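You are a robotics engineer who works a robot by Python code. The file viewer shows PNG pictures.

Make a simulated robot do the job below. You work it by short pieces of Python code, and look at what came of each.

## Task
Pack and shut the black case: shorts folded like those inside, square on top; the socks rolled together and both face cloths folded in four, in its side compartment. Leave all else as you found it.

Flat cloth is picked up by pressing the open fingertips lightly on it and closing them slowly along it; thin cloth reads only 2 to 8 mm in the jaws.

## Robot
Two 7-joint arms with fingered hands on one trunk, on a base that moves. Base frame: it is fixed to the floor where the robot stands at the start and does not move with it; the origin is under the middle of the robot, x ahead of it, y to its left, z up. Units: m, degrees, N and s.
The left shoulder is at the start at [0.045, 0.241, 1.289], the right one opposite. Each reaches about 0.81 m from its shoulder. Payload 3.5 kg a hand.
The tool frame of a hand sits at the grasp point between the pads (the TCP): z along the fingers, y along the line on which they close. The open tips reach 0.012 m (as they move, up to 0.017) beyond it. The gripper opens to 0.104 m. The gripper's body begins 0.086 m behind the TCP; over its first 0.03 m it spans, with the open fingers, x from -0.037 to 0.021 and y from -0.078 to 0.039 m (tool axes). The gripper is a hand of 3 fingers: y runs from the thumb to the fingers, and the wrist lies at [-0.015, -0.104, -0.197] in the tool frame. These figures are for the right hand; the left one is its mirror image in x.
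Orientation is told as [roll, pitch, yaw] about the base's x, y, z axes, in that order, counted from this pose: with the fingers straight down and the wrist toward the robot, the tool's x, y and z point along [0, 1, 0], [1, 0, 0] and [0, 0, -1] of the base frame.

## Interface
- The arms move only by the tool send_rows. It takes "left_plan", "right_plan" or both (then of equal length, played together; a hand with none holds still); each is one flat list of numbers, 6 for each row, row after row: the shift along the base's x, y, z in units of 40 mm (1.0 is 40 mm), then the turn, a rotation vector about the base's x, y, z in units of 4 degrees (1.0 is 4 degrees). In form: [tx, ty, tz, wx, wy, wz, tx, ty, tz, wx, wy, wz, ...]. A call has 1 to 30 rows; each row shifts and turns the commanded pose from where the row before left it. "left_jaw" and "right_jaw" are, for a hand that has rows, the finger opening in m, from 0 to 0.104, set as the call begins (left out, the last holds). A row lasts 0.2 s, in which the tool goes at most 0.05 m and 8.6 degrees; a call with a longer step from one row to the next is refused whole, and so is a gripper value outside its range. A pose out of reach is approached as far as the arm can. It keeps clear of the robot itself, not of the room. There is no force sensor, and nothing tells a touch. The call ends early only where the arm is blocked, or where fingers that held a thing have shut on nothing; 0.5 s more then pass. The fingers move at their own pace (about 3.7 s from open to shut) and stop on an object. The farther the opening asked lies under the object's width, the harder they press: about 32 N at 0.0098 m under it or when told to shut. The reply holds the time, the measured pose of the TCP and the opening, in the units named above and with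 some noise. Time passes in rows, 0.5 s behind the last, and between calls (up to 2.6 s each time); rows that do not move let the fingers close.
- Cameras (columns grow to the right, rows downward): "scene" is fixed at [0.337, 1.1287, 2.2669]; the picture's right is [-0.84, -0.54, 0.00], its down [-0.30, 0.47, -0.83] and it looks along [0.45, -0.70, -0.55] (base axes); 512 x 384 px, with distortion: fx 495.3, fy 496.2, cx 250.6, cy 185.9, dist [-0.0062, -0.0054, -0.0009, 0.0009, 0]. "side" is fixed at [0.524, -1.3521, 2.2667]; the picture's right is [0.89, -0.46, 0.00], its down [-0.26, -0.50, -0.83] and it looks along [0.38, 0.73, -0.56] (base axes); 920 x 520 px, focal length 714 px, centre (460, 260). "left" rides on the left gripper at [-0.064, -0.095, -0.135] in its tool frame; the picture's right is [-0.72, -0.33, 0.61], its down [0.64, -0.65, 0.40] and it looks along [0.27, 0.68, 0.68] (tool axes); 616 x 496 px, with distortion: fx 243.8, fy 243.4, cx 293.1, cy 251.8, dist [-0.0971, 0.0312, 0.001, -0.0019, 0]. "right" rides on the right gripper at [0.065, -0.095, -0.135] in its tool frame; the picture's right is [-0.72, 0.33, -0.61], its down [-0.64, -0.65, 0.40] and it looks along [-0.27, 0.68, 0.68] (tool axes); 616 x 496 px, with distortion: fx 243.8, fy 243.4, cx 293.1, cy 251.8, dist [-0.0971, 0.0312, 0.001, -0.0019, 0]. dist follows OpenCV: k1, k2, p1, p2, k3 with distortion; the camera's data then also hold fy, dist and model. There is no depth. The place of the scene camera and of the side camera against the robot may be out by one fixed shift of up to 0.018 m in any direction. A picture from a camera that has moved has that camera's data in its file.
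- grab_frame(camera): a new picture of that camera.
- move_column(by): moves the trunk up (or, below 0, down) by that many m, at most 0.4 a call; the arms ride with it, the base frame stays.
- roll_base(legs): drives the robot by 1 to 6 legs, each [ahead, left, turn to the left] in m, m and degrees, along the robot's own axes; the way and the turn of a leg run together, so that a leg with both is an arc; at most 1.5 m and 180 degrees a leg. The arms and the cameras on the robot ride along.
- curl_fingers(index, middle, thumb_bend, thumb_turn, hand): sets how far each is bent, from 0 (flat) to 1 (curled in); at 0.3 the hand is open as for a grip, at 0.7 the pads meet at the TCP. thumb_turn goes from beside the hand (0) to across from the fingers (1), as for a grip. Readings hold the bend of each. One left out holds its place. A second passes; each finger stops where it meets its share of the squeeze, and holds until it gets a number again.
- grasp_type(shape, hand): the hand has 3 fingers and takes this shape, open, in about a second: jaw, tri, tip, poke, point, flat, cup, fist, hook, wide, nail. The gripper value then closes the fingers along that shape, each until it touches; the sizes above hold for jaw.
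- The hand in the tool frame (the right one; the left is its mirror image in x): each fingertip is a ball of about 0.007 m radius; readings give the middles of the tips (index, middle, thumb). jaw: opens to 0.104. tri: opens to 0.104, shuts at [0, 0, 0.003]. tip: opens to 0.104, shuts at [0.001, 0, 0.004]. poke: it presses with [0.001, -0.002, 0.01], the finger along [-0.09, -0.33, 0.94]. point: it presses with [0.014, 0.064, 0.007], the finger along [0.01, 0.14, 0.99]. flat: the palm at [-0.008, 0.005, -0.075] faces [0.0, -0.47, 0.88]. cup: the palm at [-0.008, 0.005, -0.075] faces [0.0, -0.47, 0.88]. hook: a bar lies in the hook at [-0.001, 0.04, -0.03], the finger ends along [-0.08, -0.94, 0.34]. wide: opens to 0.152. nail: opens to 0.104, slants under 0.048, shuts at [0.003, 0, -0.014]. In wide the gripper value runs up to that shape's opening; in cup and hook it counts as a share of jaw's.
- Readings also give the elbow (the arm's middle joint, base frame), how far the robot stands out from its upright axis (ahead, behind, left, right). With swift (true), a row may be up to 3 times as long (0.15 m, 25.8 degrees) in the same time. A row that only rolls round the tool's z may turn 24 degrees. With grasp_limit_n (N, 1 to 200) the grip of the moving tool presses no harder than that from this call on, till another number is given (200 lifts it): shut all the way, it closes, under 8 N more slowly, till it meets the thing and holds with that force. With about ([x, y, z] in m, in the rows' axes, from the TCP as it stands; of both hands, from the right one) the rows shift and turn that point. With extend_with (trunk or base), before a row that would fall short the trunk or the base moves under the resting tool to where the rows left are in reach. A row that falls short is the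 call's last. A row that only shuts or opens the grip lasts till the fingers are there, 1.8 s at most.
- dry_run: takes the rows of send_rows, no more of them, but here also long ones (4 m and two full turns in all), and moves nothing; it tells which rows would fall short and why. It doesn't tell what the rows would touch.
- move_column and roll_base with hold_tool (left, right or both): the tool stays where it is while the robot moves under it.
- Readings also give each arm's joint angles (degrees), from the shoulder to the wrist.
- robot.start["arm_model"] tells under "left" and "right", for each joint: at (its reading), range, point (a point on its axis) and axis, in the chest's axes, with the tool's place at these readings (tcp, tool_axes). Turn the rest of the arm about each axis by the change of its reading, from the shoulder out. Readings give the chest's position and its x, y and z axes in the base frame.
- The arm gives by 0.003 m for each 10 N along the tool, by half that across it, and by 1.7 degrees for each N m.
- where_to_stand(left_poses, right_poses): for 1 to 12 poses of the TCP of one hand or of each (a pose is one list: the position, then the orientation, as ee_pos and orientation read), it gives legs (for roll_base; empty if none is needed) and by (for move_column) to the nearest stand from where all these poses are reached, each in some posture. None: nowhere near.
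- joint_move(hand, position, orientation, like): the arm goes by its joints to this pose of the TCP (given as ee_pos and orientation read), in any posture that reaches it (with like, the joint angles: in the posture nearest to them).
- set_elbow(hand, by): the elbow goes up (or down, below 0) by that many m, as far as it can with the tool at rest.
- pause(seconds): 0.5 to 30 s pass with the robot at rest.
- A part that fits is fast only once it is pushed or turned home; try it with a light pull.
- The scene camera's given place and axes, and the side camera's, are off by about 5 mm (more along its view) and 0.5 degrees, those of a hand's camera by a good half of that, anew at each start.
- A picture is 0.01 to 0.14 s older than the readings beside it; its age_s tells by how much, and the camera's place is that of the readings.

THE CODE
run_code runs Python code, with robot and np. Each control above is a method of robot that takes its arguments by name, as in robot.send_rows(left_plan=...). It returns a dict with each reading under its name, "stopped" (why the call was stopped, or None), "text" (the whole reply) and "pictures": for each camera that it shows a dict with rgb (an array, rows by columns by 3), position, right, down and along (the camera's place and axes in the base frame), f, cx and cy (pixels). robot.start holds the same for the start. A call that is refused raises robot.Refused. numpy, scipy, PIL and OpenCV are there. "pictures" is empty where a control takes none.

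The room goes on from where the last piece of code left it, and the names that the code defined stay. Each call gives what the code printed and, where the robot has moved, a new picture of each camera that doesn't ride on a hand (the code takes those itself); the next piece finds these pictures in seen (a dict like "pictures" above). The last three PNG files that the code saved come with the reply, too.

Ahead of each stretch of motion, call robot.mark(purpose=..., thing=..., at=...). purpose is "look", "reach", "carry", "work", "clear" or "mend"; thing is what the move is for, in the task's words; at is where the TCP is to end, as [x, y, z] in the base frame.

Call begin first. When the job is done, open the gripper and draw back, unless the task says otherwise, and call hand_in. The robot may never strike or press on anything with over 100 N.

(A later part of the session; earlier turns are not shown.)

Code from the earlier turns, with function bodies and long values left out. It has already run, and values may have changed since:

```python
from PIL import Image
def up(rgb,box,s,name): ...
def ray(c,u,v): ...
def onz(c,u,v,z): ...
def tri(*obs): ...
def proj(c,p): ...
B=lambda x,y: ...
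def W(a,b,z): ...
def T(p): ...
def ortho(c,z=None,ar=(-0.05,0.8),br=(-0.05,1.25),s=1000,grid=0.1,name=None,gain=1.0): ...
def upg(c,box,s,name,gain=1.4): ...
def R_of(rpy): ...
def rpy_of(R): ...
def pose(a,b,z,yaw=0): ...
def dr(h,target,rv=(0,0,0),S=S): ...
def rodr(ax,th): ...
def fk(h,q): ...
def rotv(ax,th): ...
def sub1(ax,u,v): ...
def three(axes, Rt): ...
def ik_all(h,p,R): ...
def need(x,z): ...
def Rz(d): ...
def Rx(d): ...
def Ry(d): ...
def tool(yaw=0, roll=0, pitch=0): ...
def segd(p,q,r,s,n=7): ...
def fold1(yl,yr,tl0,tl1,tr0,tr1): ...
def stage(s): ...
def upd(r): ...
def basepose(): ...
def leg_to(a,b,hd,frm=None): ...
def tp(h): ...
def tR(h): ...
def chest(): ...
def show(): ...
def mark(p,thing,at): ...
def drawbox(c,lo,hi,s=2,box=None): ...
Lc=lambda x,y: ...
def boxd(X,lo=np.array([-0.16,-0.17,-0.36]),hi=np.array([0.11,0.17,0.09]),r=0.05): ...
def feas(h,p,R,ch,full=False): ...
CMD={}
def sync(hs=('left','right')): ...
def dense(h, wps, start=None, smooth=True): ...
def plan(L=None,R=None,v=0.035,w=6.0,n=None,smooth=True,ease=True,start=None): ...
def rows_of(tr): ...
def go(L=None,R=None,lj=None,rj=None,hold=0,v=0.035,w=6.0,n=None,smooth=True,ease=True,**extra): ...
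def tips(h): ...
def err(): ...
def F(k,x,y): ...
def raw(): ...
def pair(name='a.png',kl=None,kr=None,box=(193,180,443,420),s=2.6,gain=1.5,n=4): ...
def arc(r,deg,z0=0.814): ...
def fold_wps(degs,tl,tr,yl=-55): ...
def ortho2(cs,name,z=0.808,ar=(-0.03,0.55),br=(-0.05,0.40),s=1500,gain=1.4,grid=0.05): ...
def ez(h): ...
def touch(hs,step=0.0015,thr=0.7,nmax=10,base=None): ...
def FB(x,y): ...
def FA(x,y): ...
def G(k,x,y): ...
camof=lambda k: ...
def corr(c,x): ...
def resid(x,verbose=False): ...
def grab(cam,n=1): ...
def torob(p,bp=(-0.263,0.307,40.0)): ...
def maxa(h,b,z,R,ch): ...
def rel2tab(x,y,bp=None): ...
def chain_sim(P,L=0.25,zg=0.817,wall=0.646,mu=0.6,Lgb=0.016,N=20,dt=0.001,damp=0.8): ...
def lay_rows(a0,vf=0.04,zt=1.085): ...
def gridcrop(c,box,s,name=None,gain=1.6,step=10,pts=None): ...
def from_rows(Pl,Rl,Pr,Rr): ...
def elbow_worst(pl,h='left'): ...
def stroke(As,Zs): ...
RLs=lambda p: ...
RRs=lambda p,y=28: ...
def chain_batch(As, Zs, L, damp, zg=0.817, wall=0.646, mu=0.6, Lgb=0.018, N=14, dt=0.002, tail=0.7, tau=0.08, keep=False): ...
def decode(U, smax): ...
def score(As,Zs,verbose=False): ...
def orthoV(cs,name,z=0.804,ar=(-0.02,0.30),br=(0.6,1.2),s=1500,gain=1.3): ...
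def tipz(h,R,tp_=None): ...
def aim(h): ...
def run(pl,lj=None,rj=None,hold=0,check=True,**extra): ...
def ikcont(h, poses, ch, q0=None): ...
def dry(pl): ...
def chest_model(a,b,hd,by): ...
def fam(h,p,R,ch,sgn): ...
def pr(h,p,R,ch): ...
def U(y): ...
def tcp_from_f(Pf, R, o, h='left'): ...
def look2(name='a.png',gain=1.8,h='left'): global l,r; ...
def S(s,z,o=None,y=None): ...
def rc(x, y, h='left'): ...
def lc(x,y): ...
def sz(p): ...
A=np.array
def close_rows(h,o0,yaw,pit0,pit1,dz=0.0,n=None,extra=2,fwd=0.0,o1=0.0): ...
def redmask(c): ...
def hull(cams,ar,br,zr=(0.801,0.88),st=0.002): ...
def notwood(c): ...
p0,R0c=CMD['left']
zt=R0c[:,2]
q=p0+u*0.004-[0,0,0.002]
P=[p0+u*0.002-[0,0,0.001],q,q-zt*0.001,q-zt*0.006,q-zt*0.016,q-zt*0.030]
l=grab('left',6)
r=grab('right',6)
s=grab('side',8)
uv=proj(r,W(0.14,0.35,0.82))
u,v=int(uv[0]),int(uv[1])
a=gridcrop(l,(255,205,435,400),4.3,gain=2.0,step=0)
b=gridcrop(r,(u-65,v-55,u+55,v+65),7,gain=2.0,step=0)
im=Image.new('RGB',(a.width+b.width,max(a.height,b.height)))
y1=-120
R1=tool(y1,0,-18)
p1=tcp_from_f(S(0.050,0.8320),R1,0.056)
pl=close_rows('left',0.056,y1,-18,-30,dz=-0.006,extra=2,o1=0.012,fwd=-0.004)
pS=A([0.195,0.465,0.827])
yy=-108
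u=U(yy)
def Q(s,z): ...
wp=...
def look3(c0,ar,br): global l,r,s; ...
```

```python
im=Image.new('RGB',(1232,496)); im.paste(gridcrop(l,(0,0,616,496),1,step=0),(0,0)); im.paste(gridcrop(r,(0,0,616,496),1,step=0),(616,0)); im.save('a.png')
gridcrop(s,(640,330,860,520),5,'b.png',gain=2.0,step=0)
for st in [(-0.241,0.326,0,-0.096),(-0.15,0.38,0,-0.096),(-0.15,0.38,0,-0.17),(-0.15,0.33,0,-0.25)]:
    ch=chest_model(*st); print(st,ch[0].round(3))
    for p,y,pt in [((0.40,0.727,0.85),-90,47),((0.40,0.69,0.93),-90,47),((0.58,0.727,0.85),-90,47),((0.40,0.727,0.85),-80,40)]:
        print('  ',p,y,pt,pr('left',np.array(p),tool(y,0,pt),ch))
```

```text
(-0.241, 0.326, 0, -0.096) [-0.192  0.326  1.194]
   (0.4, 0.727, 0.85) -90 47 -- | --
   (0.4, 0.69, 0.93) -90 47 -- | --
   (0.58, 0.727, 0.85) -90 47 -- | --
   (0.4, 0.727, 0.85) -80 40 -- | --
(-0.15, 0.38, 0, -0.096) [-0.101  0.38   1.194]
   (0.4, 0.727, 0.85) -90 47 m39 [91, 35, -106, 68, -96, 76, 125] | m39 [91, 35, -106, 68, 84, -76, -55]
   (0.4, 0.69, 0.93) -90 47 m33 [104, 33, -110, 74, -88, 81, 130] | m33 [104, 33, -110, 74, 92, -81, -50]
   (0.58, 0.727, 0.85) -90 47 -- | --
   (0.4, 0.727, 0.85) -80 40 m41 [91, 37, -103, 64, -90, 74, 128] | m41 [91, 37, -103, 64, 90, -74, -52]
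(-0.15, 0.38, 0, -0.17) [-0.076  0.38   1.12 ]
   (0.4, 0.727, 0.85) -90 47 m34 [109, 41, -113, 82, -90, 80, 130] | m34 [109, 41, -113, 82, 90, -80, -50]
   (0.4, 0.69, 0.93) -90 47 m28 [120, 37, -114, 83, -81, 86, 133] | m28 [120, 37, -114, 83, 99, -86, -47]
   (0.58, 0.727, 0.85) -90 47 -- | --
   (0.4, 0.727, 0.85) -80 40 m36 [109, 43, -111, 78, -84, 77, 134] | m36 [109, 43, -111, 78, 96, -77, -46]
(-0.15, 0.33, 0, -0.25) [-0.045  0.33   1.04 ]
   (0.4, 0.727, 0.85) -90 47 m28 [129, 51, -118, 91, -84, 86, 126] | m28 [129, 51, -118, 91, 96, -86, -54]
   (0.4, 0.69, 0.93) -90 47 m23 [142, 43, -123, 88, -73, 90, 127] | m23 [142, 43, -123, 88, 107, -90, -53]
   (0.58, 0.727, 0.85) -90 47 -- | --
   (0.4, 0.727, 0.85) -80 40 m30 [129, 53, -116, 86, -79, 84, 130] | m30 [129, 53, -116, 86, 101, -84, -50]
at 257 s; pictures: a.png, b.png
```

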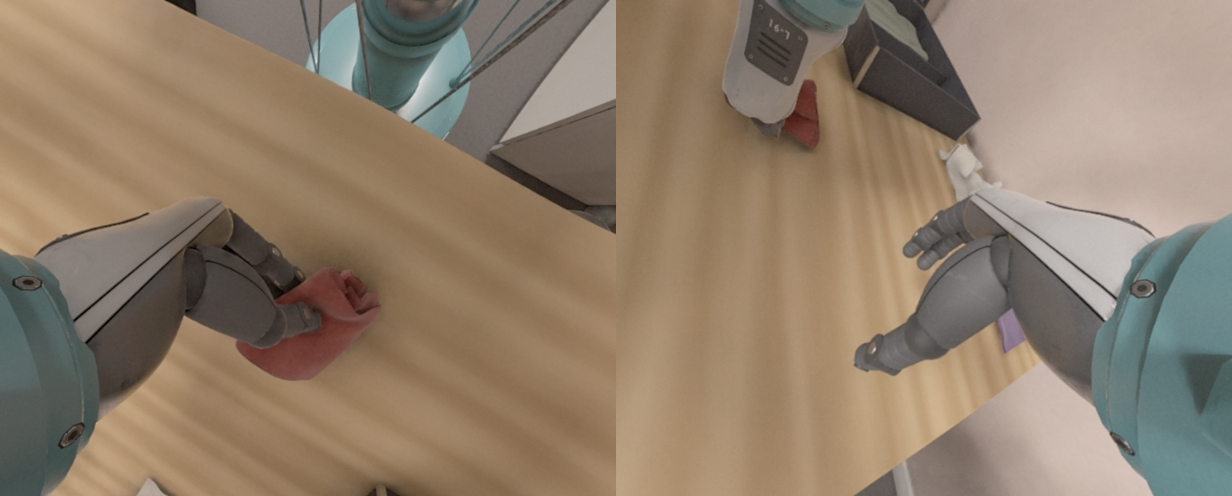

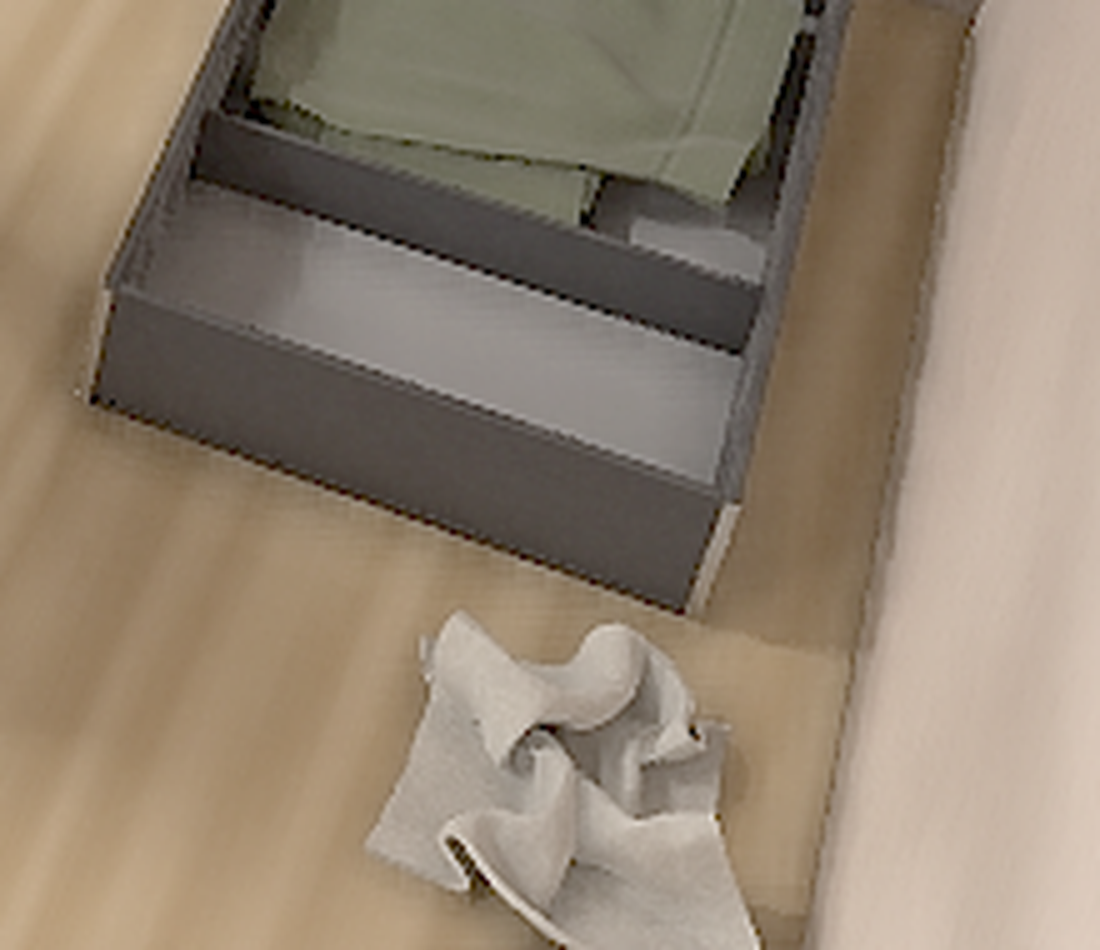

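```python
mark('carry','socks',(0.40,0.727,0.85))
pL=CMD['left'][0].copy(); pR=CMD['right'][0].copy()
pl=plan(L=[(pL+[0.003,0.012,0.04],tool(-105,0,47)),(A([0.21,0.52,0.96]),tool(-90,0,47))],R=[(pR+[0,0,0.03],tool(35,0,0)),(A([0.25,0.12,0.98]),tool(5,0,0))],v=0.03,w=6.5)
run(pl,rj=0.04); show()
r_=robot.roll_base(legs=[leg_to(-0.15,0.35,0)]); upd(r_); sync(); print(r_['stopped']); show()
l=grab('left',4); r=grab('right',4); s=grab('side',6)
im=Image.new('RGB',(1232,496)); im.paste(gridcrop(l,(0,0,616,496),1,step=0),(0,0)); im.paste(gridcrop(r,(0,0,616,496),1,step=0),(616,0)); im.save('a.png')
uv=proj(s,W(*tp('left'))); u,v=int(uv[0]),int(uv[1]); a=gridcrop(s,(u-35,v-35,u+35,v+35),11,gain=2.0,step=0); b=gridcrop(l,(220,230,410,410),4.3,gain=2.0,step=0)
im=Image.new('RGB',(a.width+b.width,max(a.height,b.height))); im.paste(a,(0,0)); im.paste(b,(a.width,0)); im.save('b.png')
```

```text
t 259.3 base [-0.241  0.326  0.008] chest [-0.1909  0.3244  1.1944] pitch 7.9 travel [-0.288, 0.466]
left [0.2089 0.5186 0.9604] rpy [  0.1  47.2 -89.9] open 0.0 bend [0.67, 0.7, 0.66, 1.0] q [92.0, 31.1, -86.3, 101.1, 81.6, -101.1, -20.6] elbow [0.1001 0.6962 1.166 ]
right [0.2501 0.119  0.9804] rpy [ 0.  -0.3  4.9] open 0.0403 bend [0.55, 0.55, 0.54, 1.0] q [96.9, 57.0, -91.9, 125.3, -126.6, 72.7, -110.5] elbow [ 0.0177 -0.1531  1.187 ]
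None
t 260.8 base [-0.149  0.35   0.208] chest [-0.0994  0.3492  1.1943] pitch 7.9 travel [-0.288, 0.466]
left [0.3    0.5429 0.9594] rpy [  0.1  47.3 -89.9] open 0.0 bend [0.67, 0.7, 0.66, 1.0] q [92.0, 31.0, -86.4, 101.1, 81.5, -101.2, -20.5] elbow [0.1919 0.7202 1.165 ]
right [0.3415 0.1438 0.9801] rpy [0. 0. 5.] open 0.0403 bend [0.55, 0.55, 0.54, 1.0] q [96.9, 56.9, -91.9, 125.2, -126.3, 72.7, -110.8] elbow [ 0.1086 -0.1286  1.188 ]
at 261 s; pictures: scene, side, a.png, b.png
```

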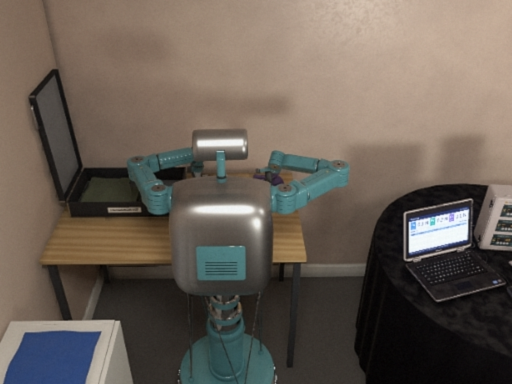

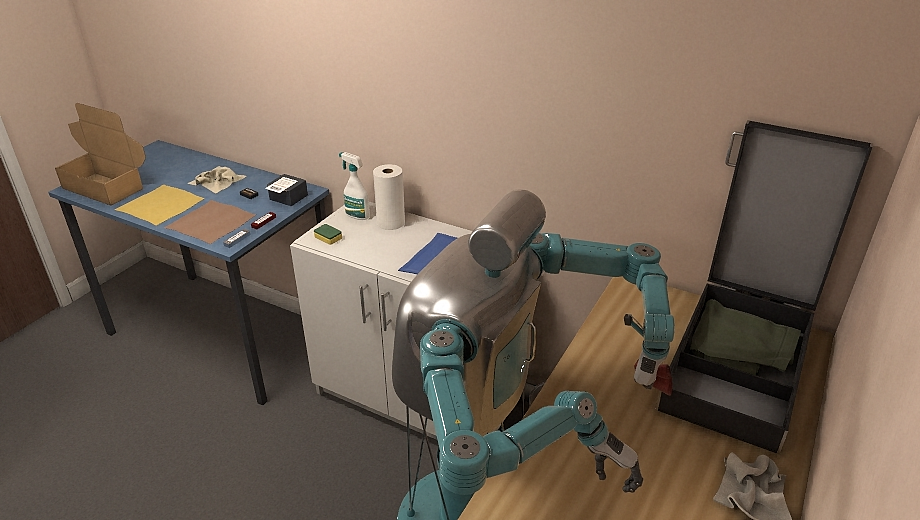

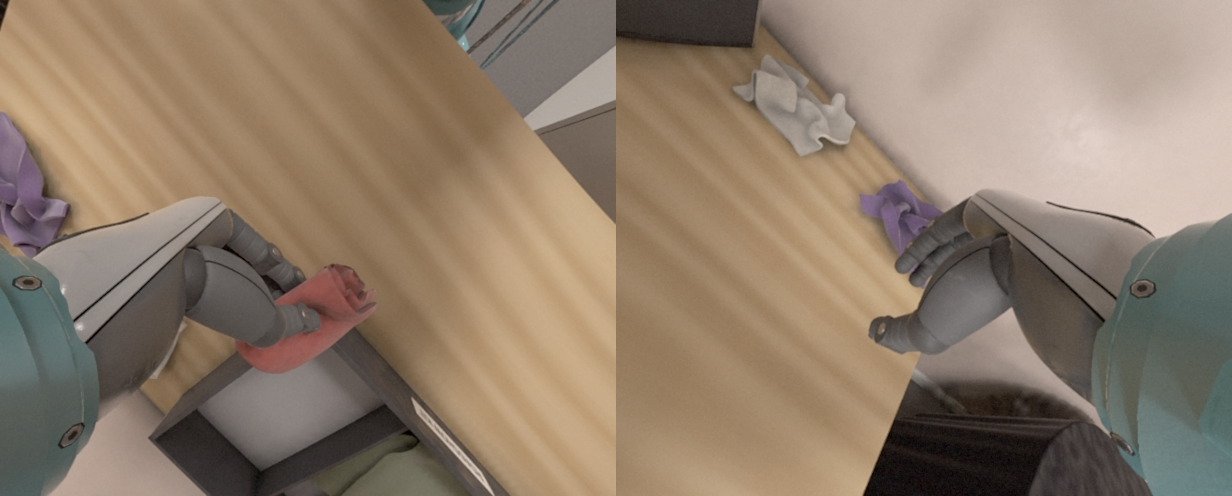

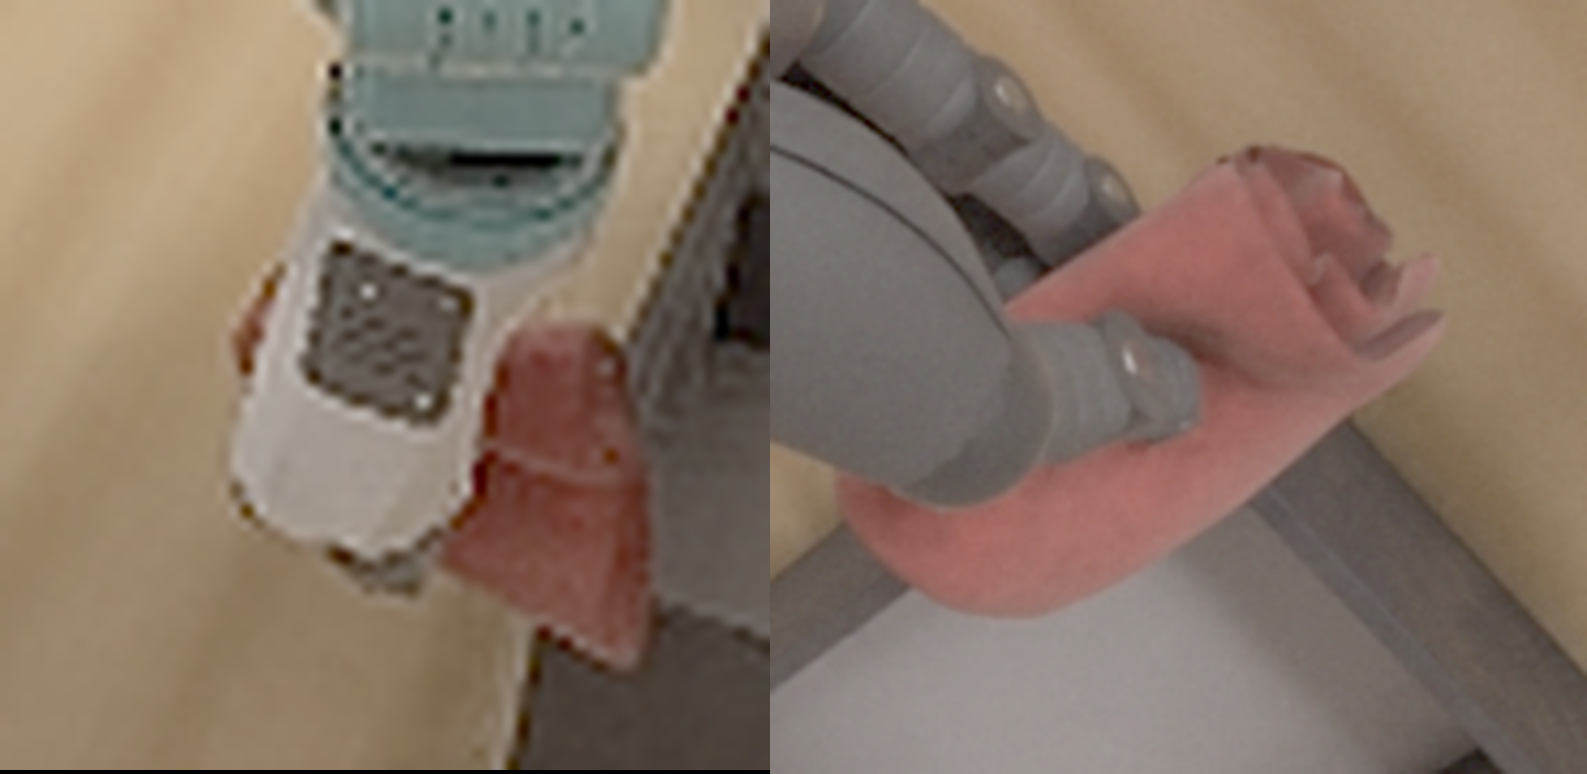

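```python
a=gridcrop(l,(130,320,430,496),3.6,gain=2.2,step=20,pts=[(0.343,0.787,0.807),(0.646,0.787,0.807),(0.646,0.59,0.807),(0.343,0.787,0.856),(0.646,0.787,0.856),(0.656,0.579,0.89),(0.332,0.579,0.89)])
b=gridcrop(s,(650,340,810,460),5,gain=2.2,step=20,pts=[(0.343,0.787,0.807),(0.646,0.787,0.807),(0.646,0.59,0.807),(0.343,0.787,0.856),(0.646,0.787,0.856),(0.656,0.579,0.89),(0.332,0.579,0.89)])
im=Image.new('RGB',(a.width+b.width,max(a.height,b.height))); im.paste(a,(0,0)); im.paste(b,(a.width,0)); im.save('a.png')
```

```text
at 261 s; pictures: a.png
```

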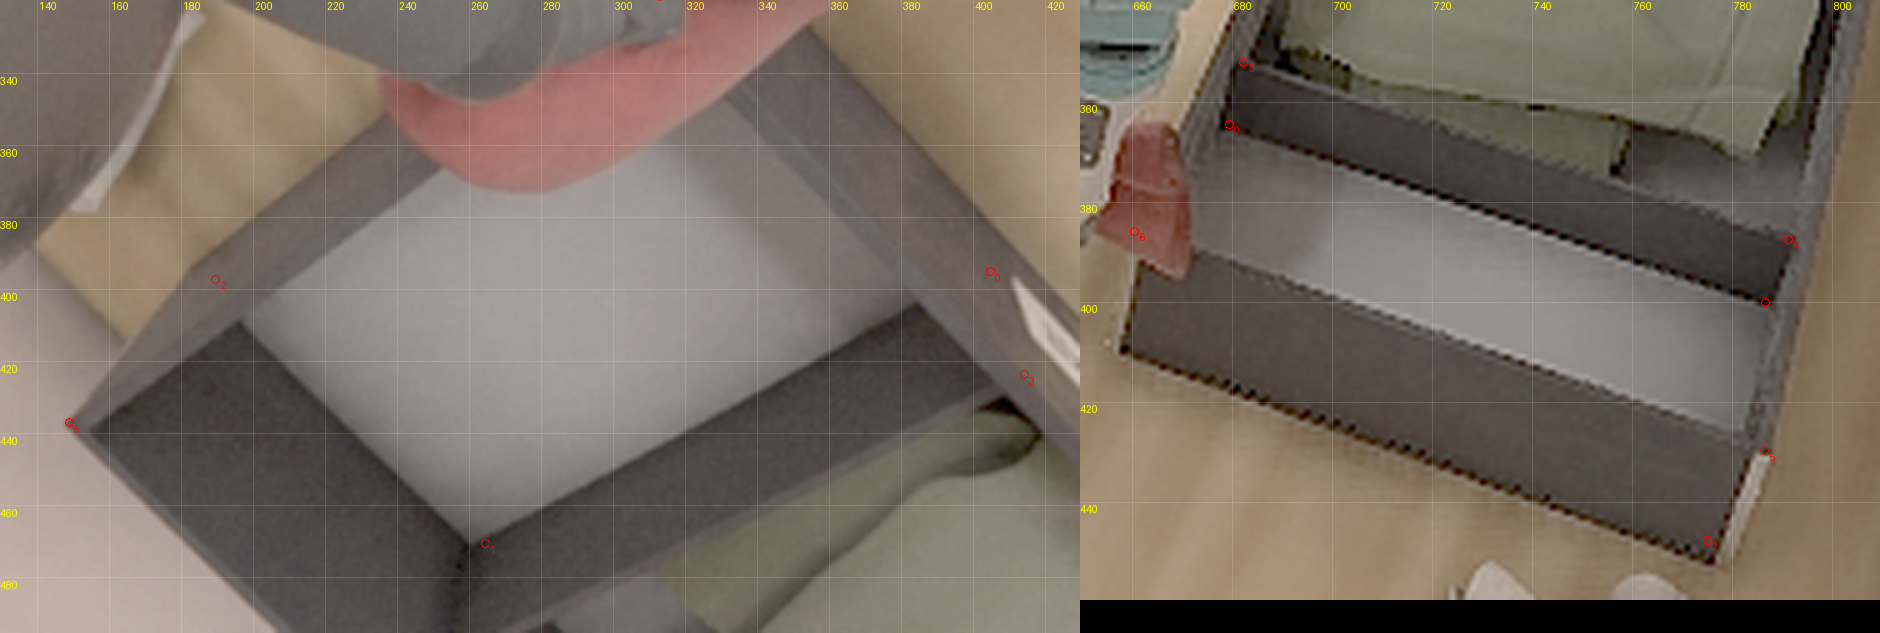

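```python
p,e=tri((l,259.7,470.8),(s,786.5,400.5)); print(T(p).round(4),e)
for z in (0.805,0.81,0.815,0.82):
    print(z,T(onz(l,259.7,470.8,z)).round(4),T(onz(l,385,403.5,z)).round(4),T(onz(s,677.5,365,z)).round(4),T(onz(s,786.5,400.5,z)).round(4))
print(T(onz(l,409,426,0.856)).round(4),T(onz(l,154,439,0.89)).round(4), T(onz(l,330,346,0.89)).round(4))
```

```text
[0.6457 0.7771 0.8137] [0.0001, 0.0001]
0.805 [0.6574 0.7848 0.805 ] [0.3762 0.7847 0.805 ] [0.3386 0.7838 0.805 ] [0.6463 0.7872 0.805 ]
0.81 [0.6507 0.7804 0.81  ] [0.3739 0.7803 0.81  ] [0.3393 0.7779 0.81  ] [0.6459 0.7813 0.81  ]
0.815 [0.644 0.776 0.815] [0.3717 0.776  0.815 ] [0.34  0.772 0.815] [0.6456 0.7754 0.815 ]
0.82 [0.6373 0.7717 0.82  ] [0.3694 0.7716 0.82  ] [0.3407 0.7662 0.82  ] [0.6452 0.7695 0.82  ]
[0.3503 0.7866 0.856 ] [0.6508 0.5863 0.89  ] [0.3385 0.6172 0.89  ]
at 261 s; pictures: none, as the robot has not moved
```

```python
Rp=tool(-90,0,47)
wp=[(A([0.345,0.605,0.985]),Rp),(A([0.392,0.672,0.955]),Rp),(A([0.393,0.688,0.888]),Rp),(A([0.393,0.712,0.862]),Rp),(A([0.393,0.724,0.856]),Rp)]
mark('carry','socks',tuple(wp[-1][0]))
run(plan(L=wp,v=[0.03,0.03,0.022,0.014,0.008])); show(); print(tips('left').round(4),ez('left'))
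def lookc(c0=(0.41,0.73,0.83),ar=(0.30,0.54),br=(0.60,0.84),z=0.83):
    global l,r,s
    l=grab('left',6); s=grab('side',8)
    ortho2([l,s],'o.png',z=z,ar=ar,br=br,s=2600,grid=0.02,gain=1.9)
    uv=proj(l,W(*c0)); u,v=int(uv[0]),int(uv[1]); a=gridcrop(l,(u-100,v-100,u+100,v+100),4.2,gain=2.0,step=0)
    uv=proj(s,W(*c0)); u,v=int(uv[0]),int(uv[1]); b=gridcrop(s,(u-40,v-40,u+40,v+40),10.5,gain=2.0,step=0)
    im=Image.new('RGB',(a.width+b.width,max(a.height,b.height))); im.paste(a,(0,0)); im.paste(b,(a.width,0)); im.save('a.png')
lookc()
```

```text
t 264.6 base [-0.148  0.35   0.208] chest [-0.1     0.349   1.1951] pitch 7.8 travel [-0.288, 0.466]
left [0.3929 0.7241 0.8563] rpy [  0.   47.1 -90. ] open 0.0 bend [0.67, 0.7, 0.66, 1.0] q [82.6, 40.5, -88.5, 70.2, 73.1, -83.4, -58.3] elbow [0.1594 0.7639 1.128 ]
right [0.3414 0.1435 0.9805] rpy [ 0.  -0.1  5. ] open 0.0403 bend [0.55, 0.55, 0.54, 1.0] q [96.8, 56.9, -91.9, 125.1, -126.4, 72.6, -110.7] elbow [ 0.1086 -0.1286  1.188 ]
[[0.3868 0.7246 0.8495]
 [0.4052 0.7227 0.851 ]
 [0.3939 0.7375 0.8657]] 0.29999999999996696
at 265 s; pictures: scene, side, o.png, a.png
```

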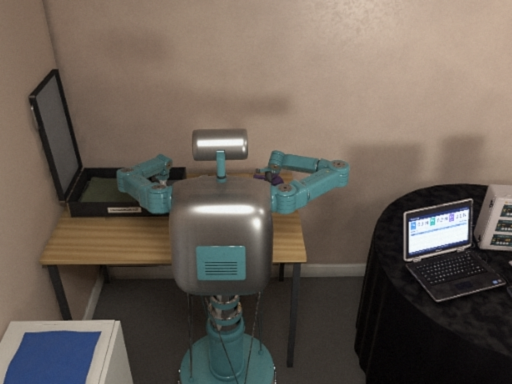

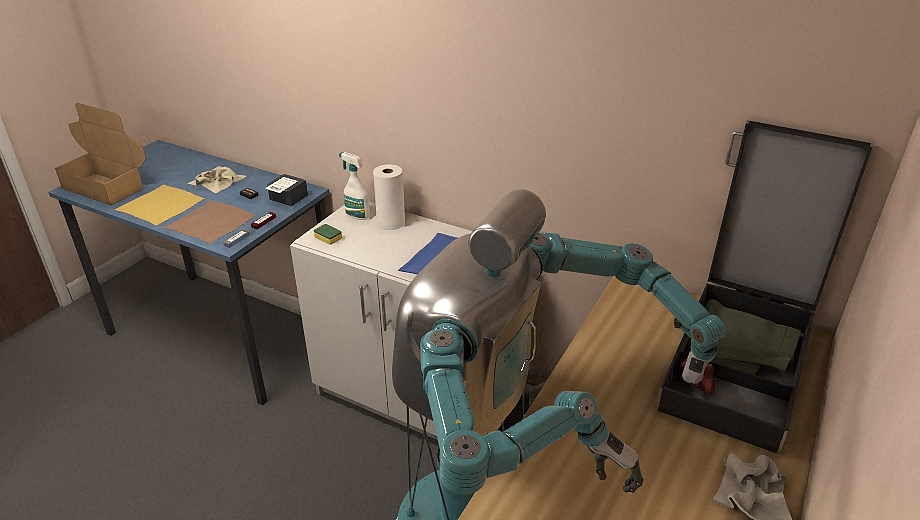

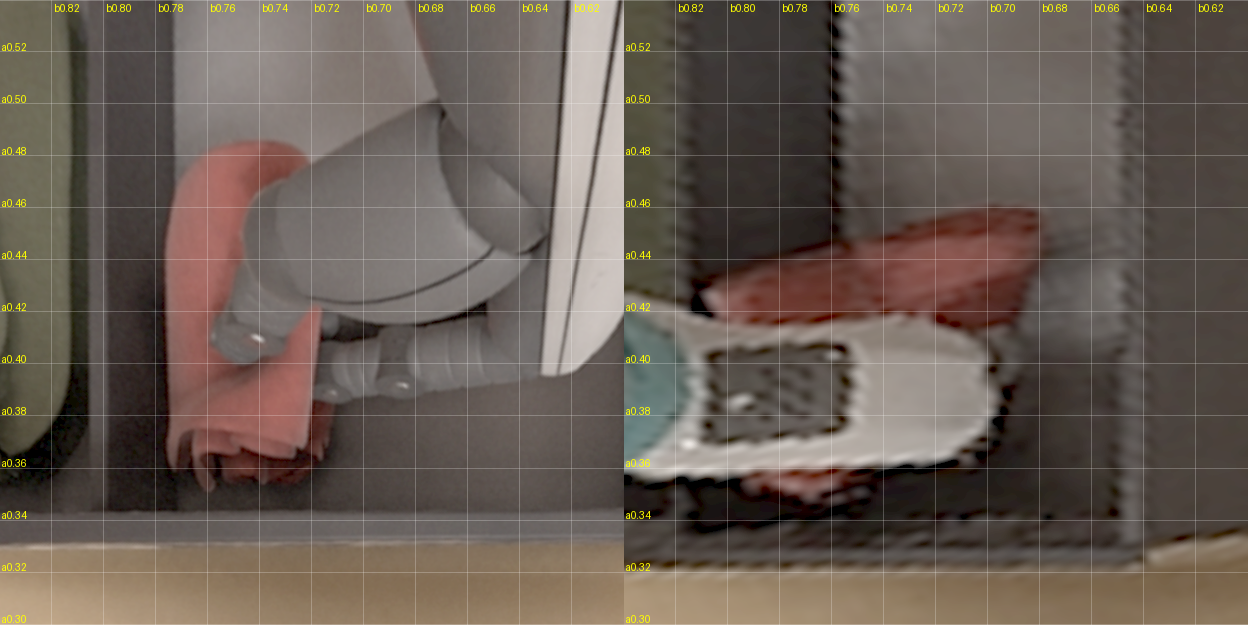

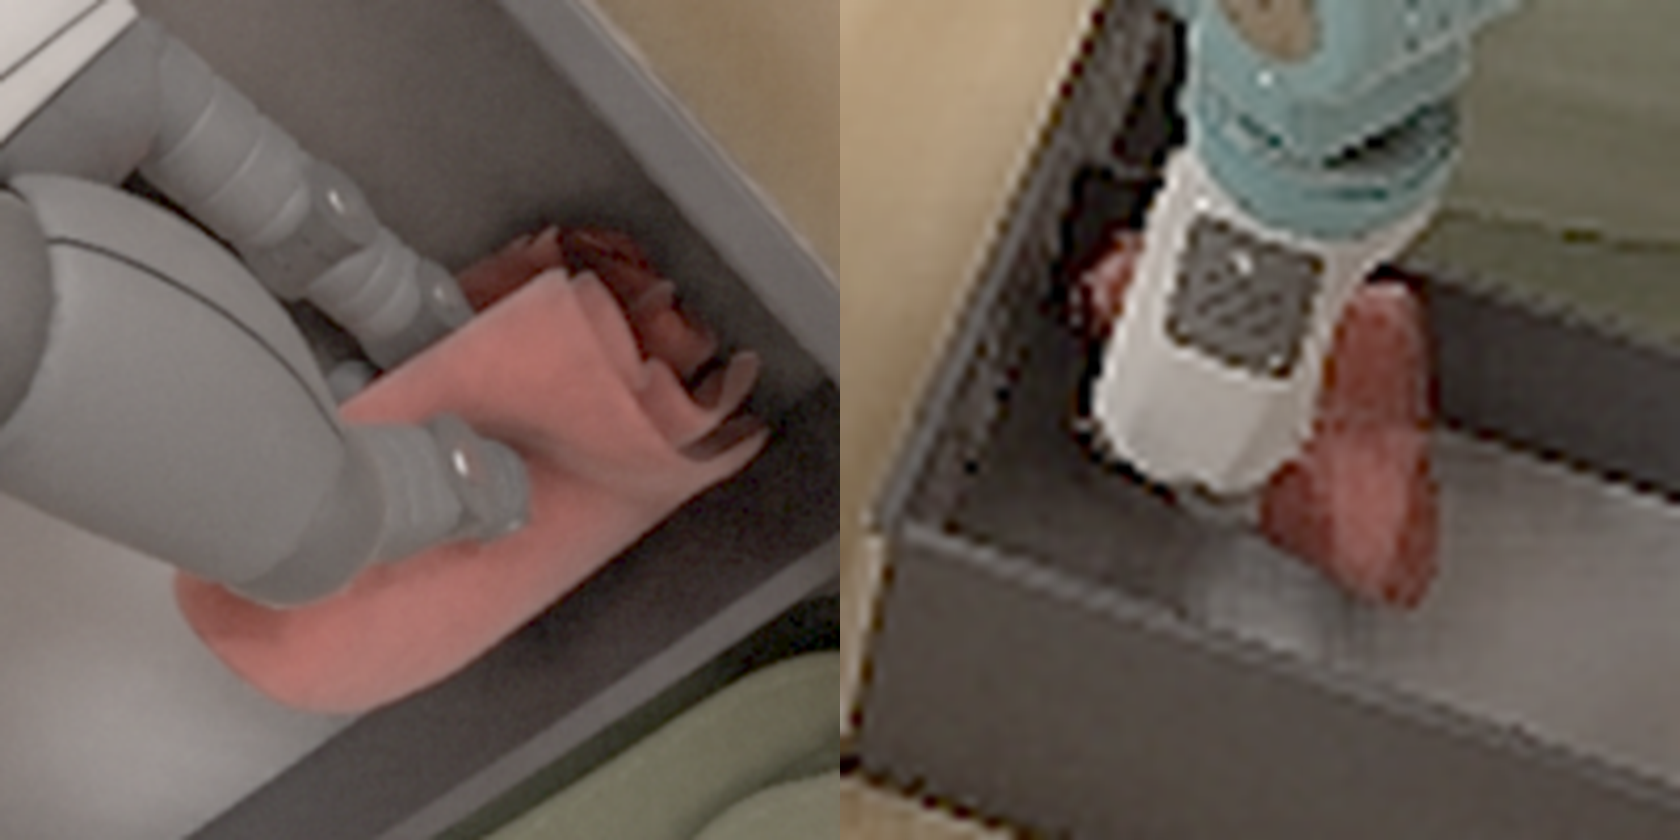

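```python
mark('carry','socks',(0.393,0.732,0.853))
go(L=[(A([0.393,0.732,0.853]),Rp)],n=2)
p0,R0c=CMD['left']; zt=R0c[:,2]; yt=R0c[:,1]
mark('clear','socks',(0.38,0.66,0.98))
P=[p0,p0,p0-zt*0.001,p0-zt*0.005,p0-zt*0.014,p0-zt*0.026+[0,0,0.002]]
run(from_rows(P,[R0c]*6,None,None),lj=0.026)
go(L=[(A([0.393,0.700,0.905]),tool(-85,0,36)),(A([0.385,0.685,0.965]),tool(-65,0,15))],lj=0.036,v=0.025,w=7.5); show()
lookc()
```

```text
left max step 0.0134 0.0
t 270.6 base [-0.148  0.35   0.208] chest [-0.0998  0.349   1.1943] pitch 7.9 travel [-0.288, 0.466]
left [0.3848 0.6853 0.9661] rpy [  0.   14.9 -64.8] open 0.0337 bend [0.56, 0.56, 0.57, 1.0] q [85.2, 55.2, -72.0, 80.4, 96.2, -79.5, -41.9] elbow [0.1114 0.8223 1.158 ]
right [0.3414 0.1435 0.9805] rpy [ 0.  -0.1  5. ] open 0.0403 bend [0.55, 0.55, 0.54, 1.0] q [96.9, 57.0, -91.9, 125.2, -126.3, 72.7, -110.8] elbow [ 0.1086 -0.1286  1.188 ]
at 271 s; pictures: scene, side, o.png, a.png
```

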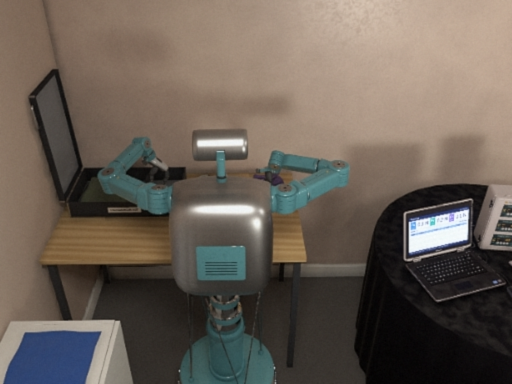

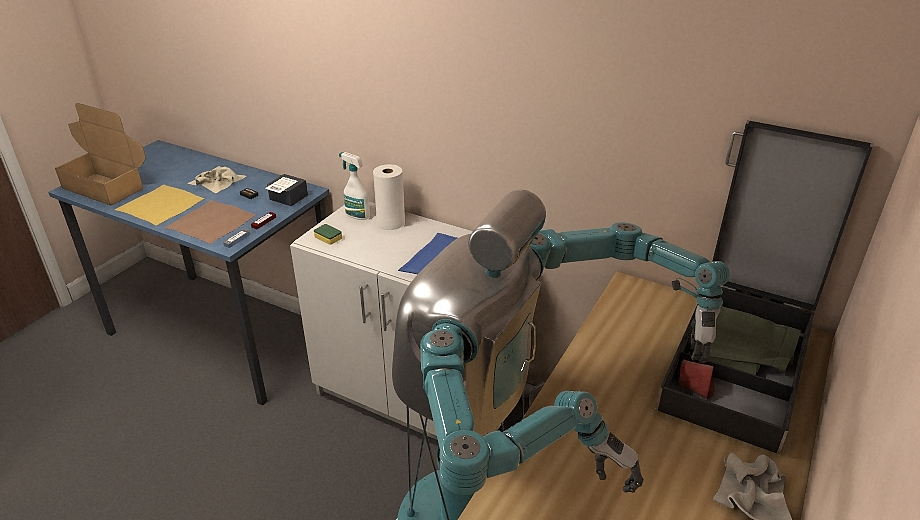

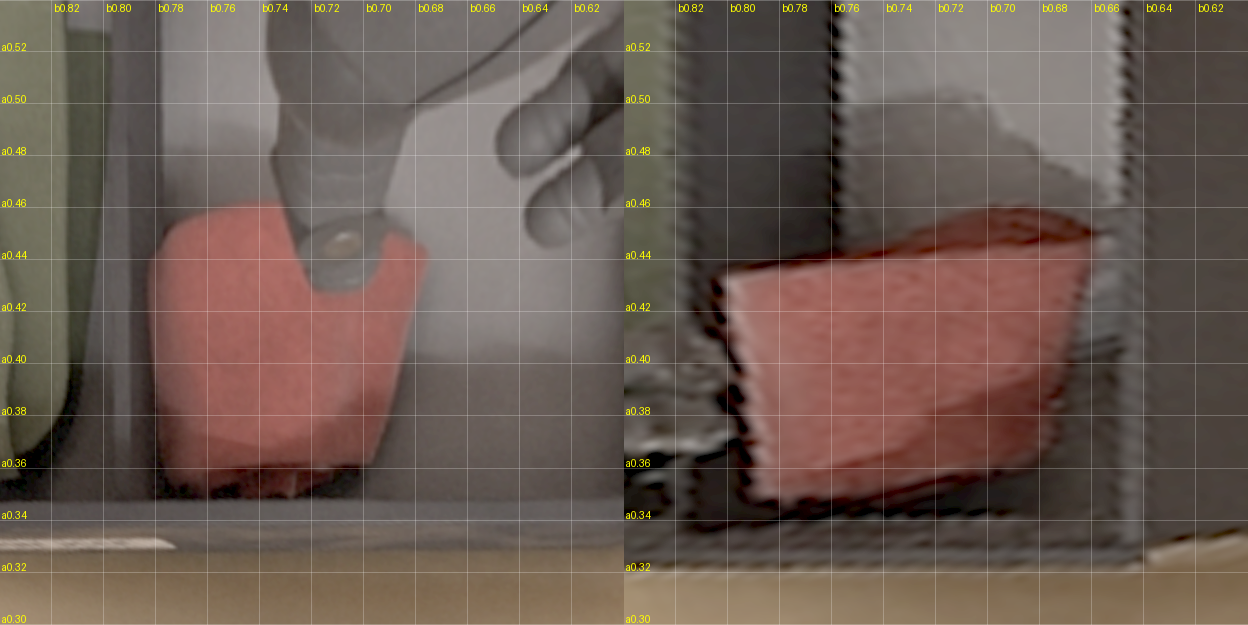

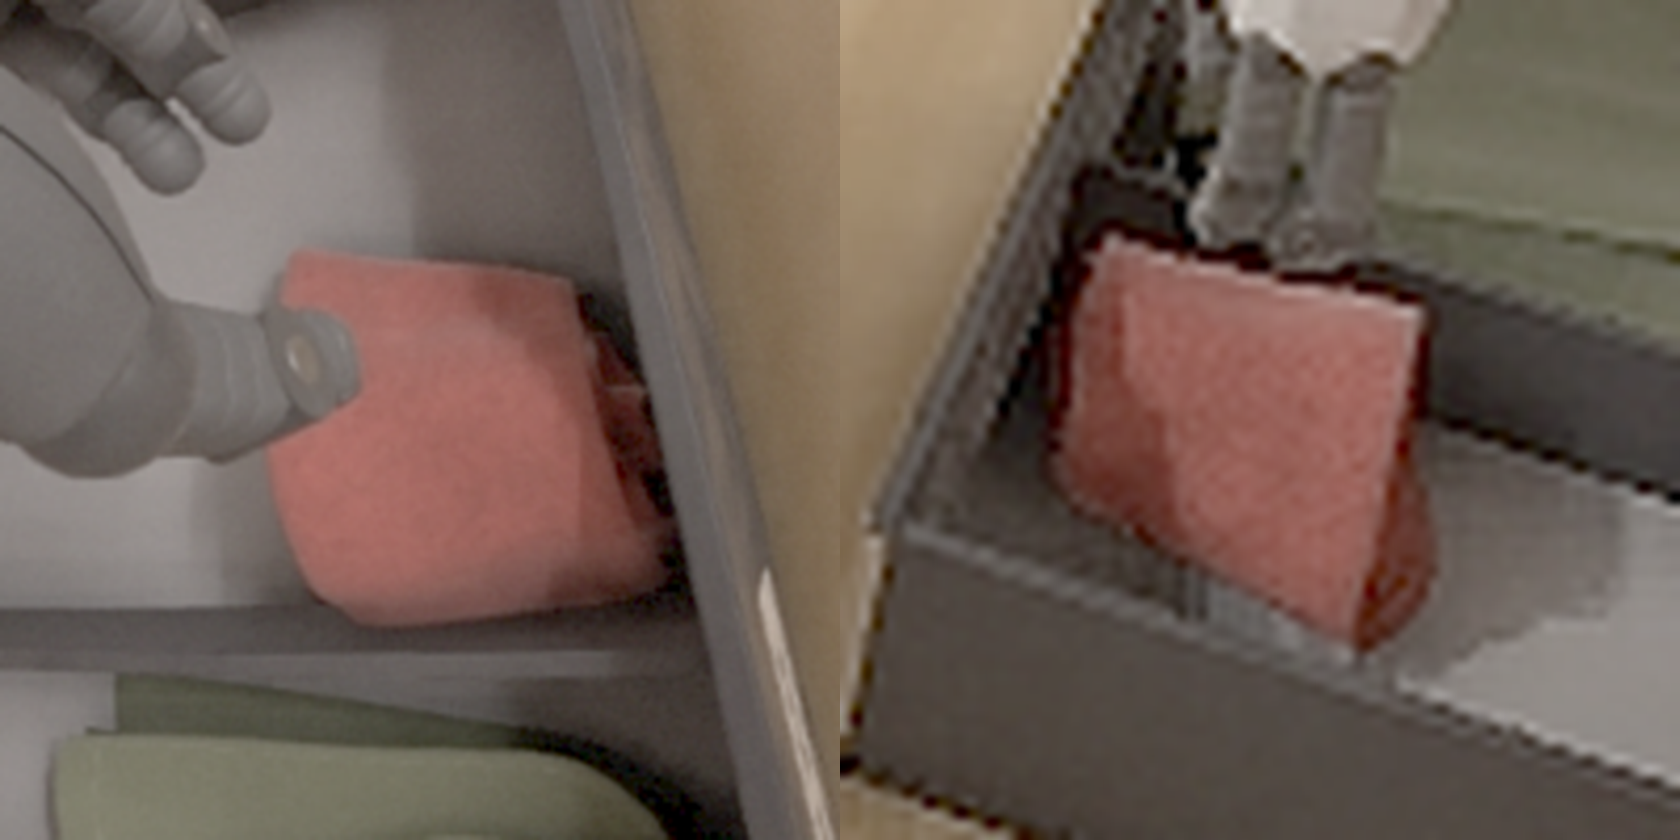

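```python
l=grab('left',8); r=grab('right',8); s=grab('side',8); sc=grab('scene',8)
def crops(cams,c0,half,name,size=620,gain=1.3):
    ims=[]
    for c in cams:
        uv=proj(c,W(*c0)); d=np.linalg.norm(W(*c0)-np.array(c['position'])); h=int(half/d*c['f']*1.25)+1; u,v=int(uv[0]),int(uv[1])
        ims.append(gridcrop(c,(u-h,v-h,u+h,v+h),size/(2*h),gain=gain,step=10 if h<50 else 20))
    im=Image.new('RGB',(sum(i.width for i in ims),max(i.height for i in ims))); x=0
    for i in ims: im.paste(i,(x,0)); x+=i.width
    im.save(name)
crops([l,r,s],(0.61,0.43,0.81),0.12,'a.png'); crops([l,r,sc],(0.60,0.14,0.81),0.12,'b.png',gain=1.7)
ortho2([l,r,s],'o.png',z=0.803,ar=(0.42,0.76),br=(0.26,0.60),s=1800,gain=1.3)
```

```text
at 271 s; pictures: a.png, b.png, o.png
```

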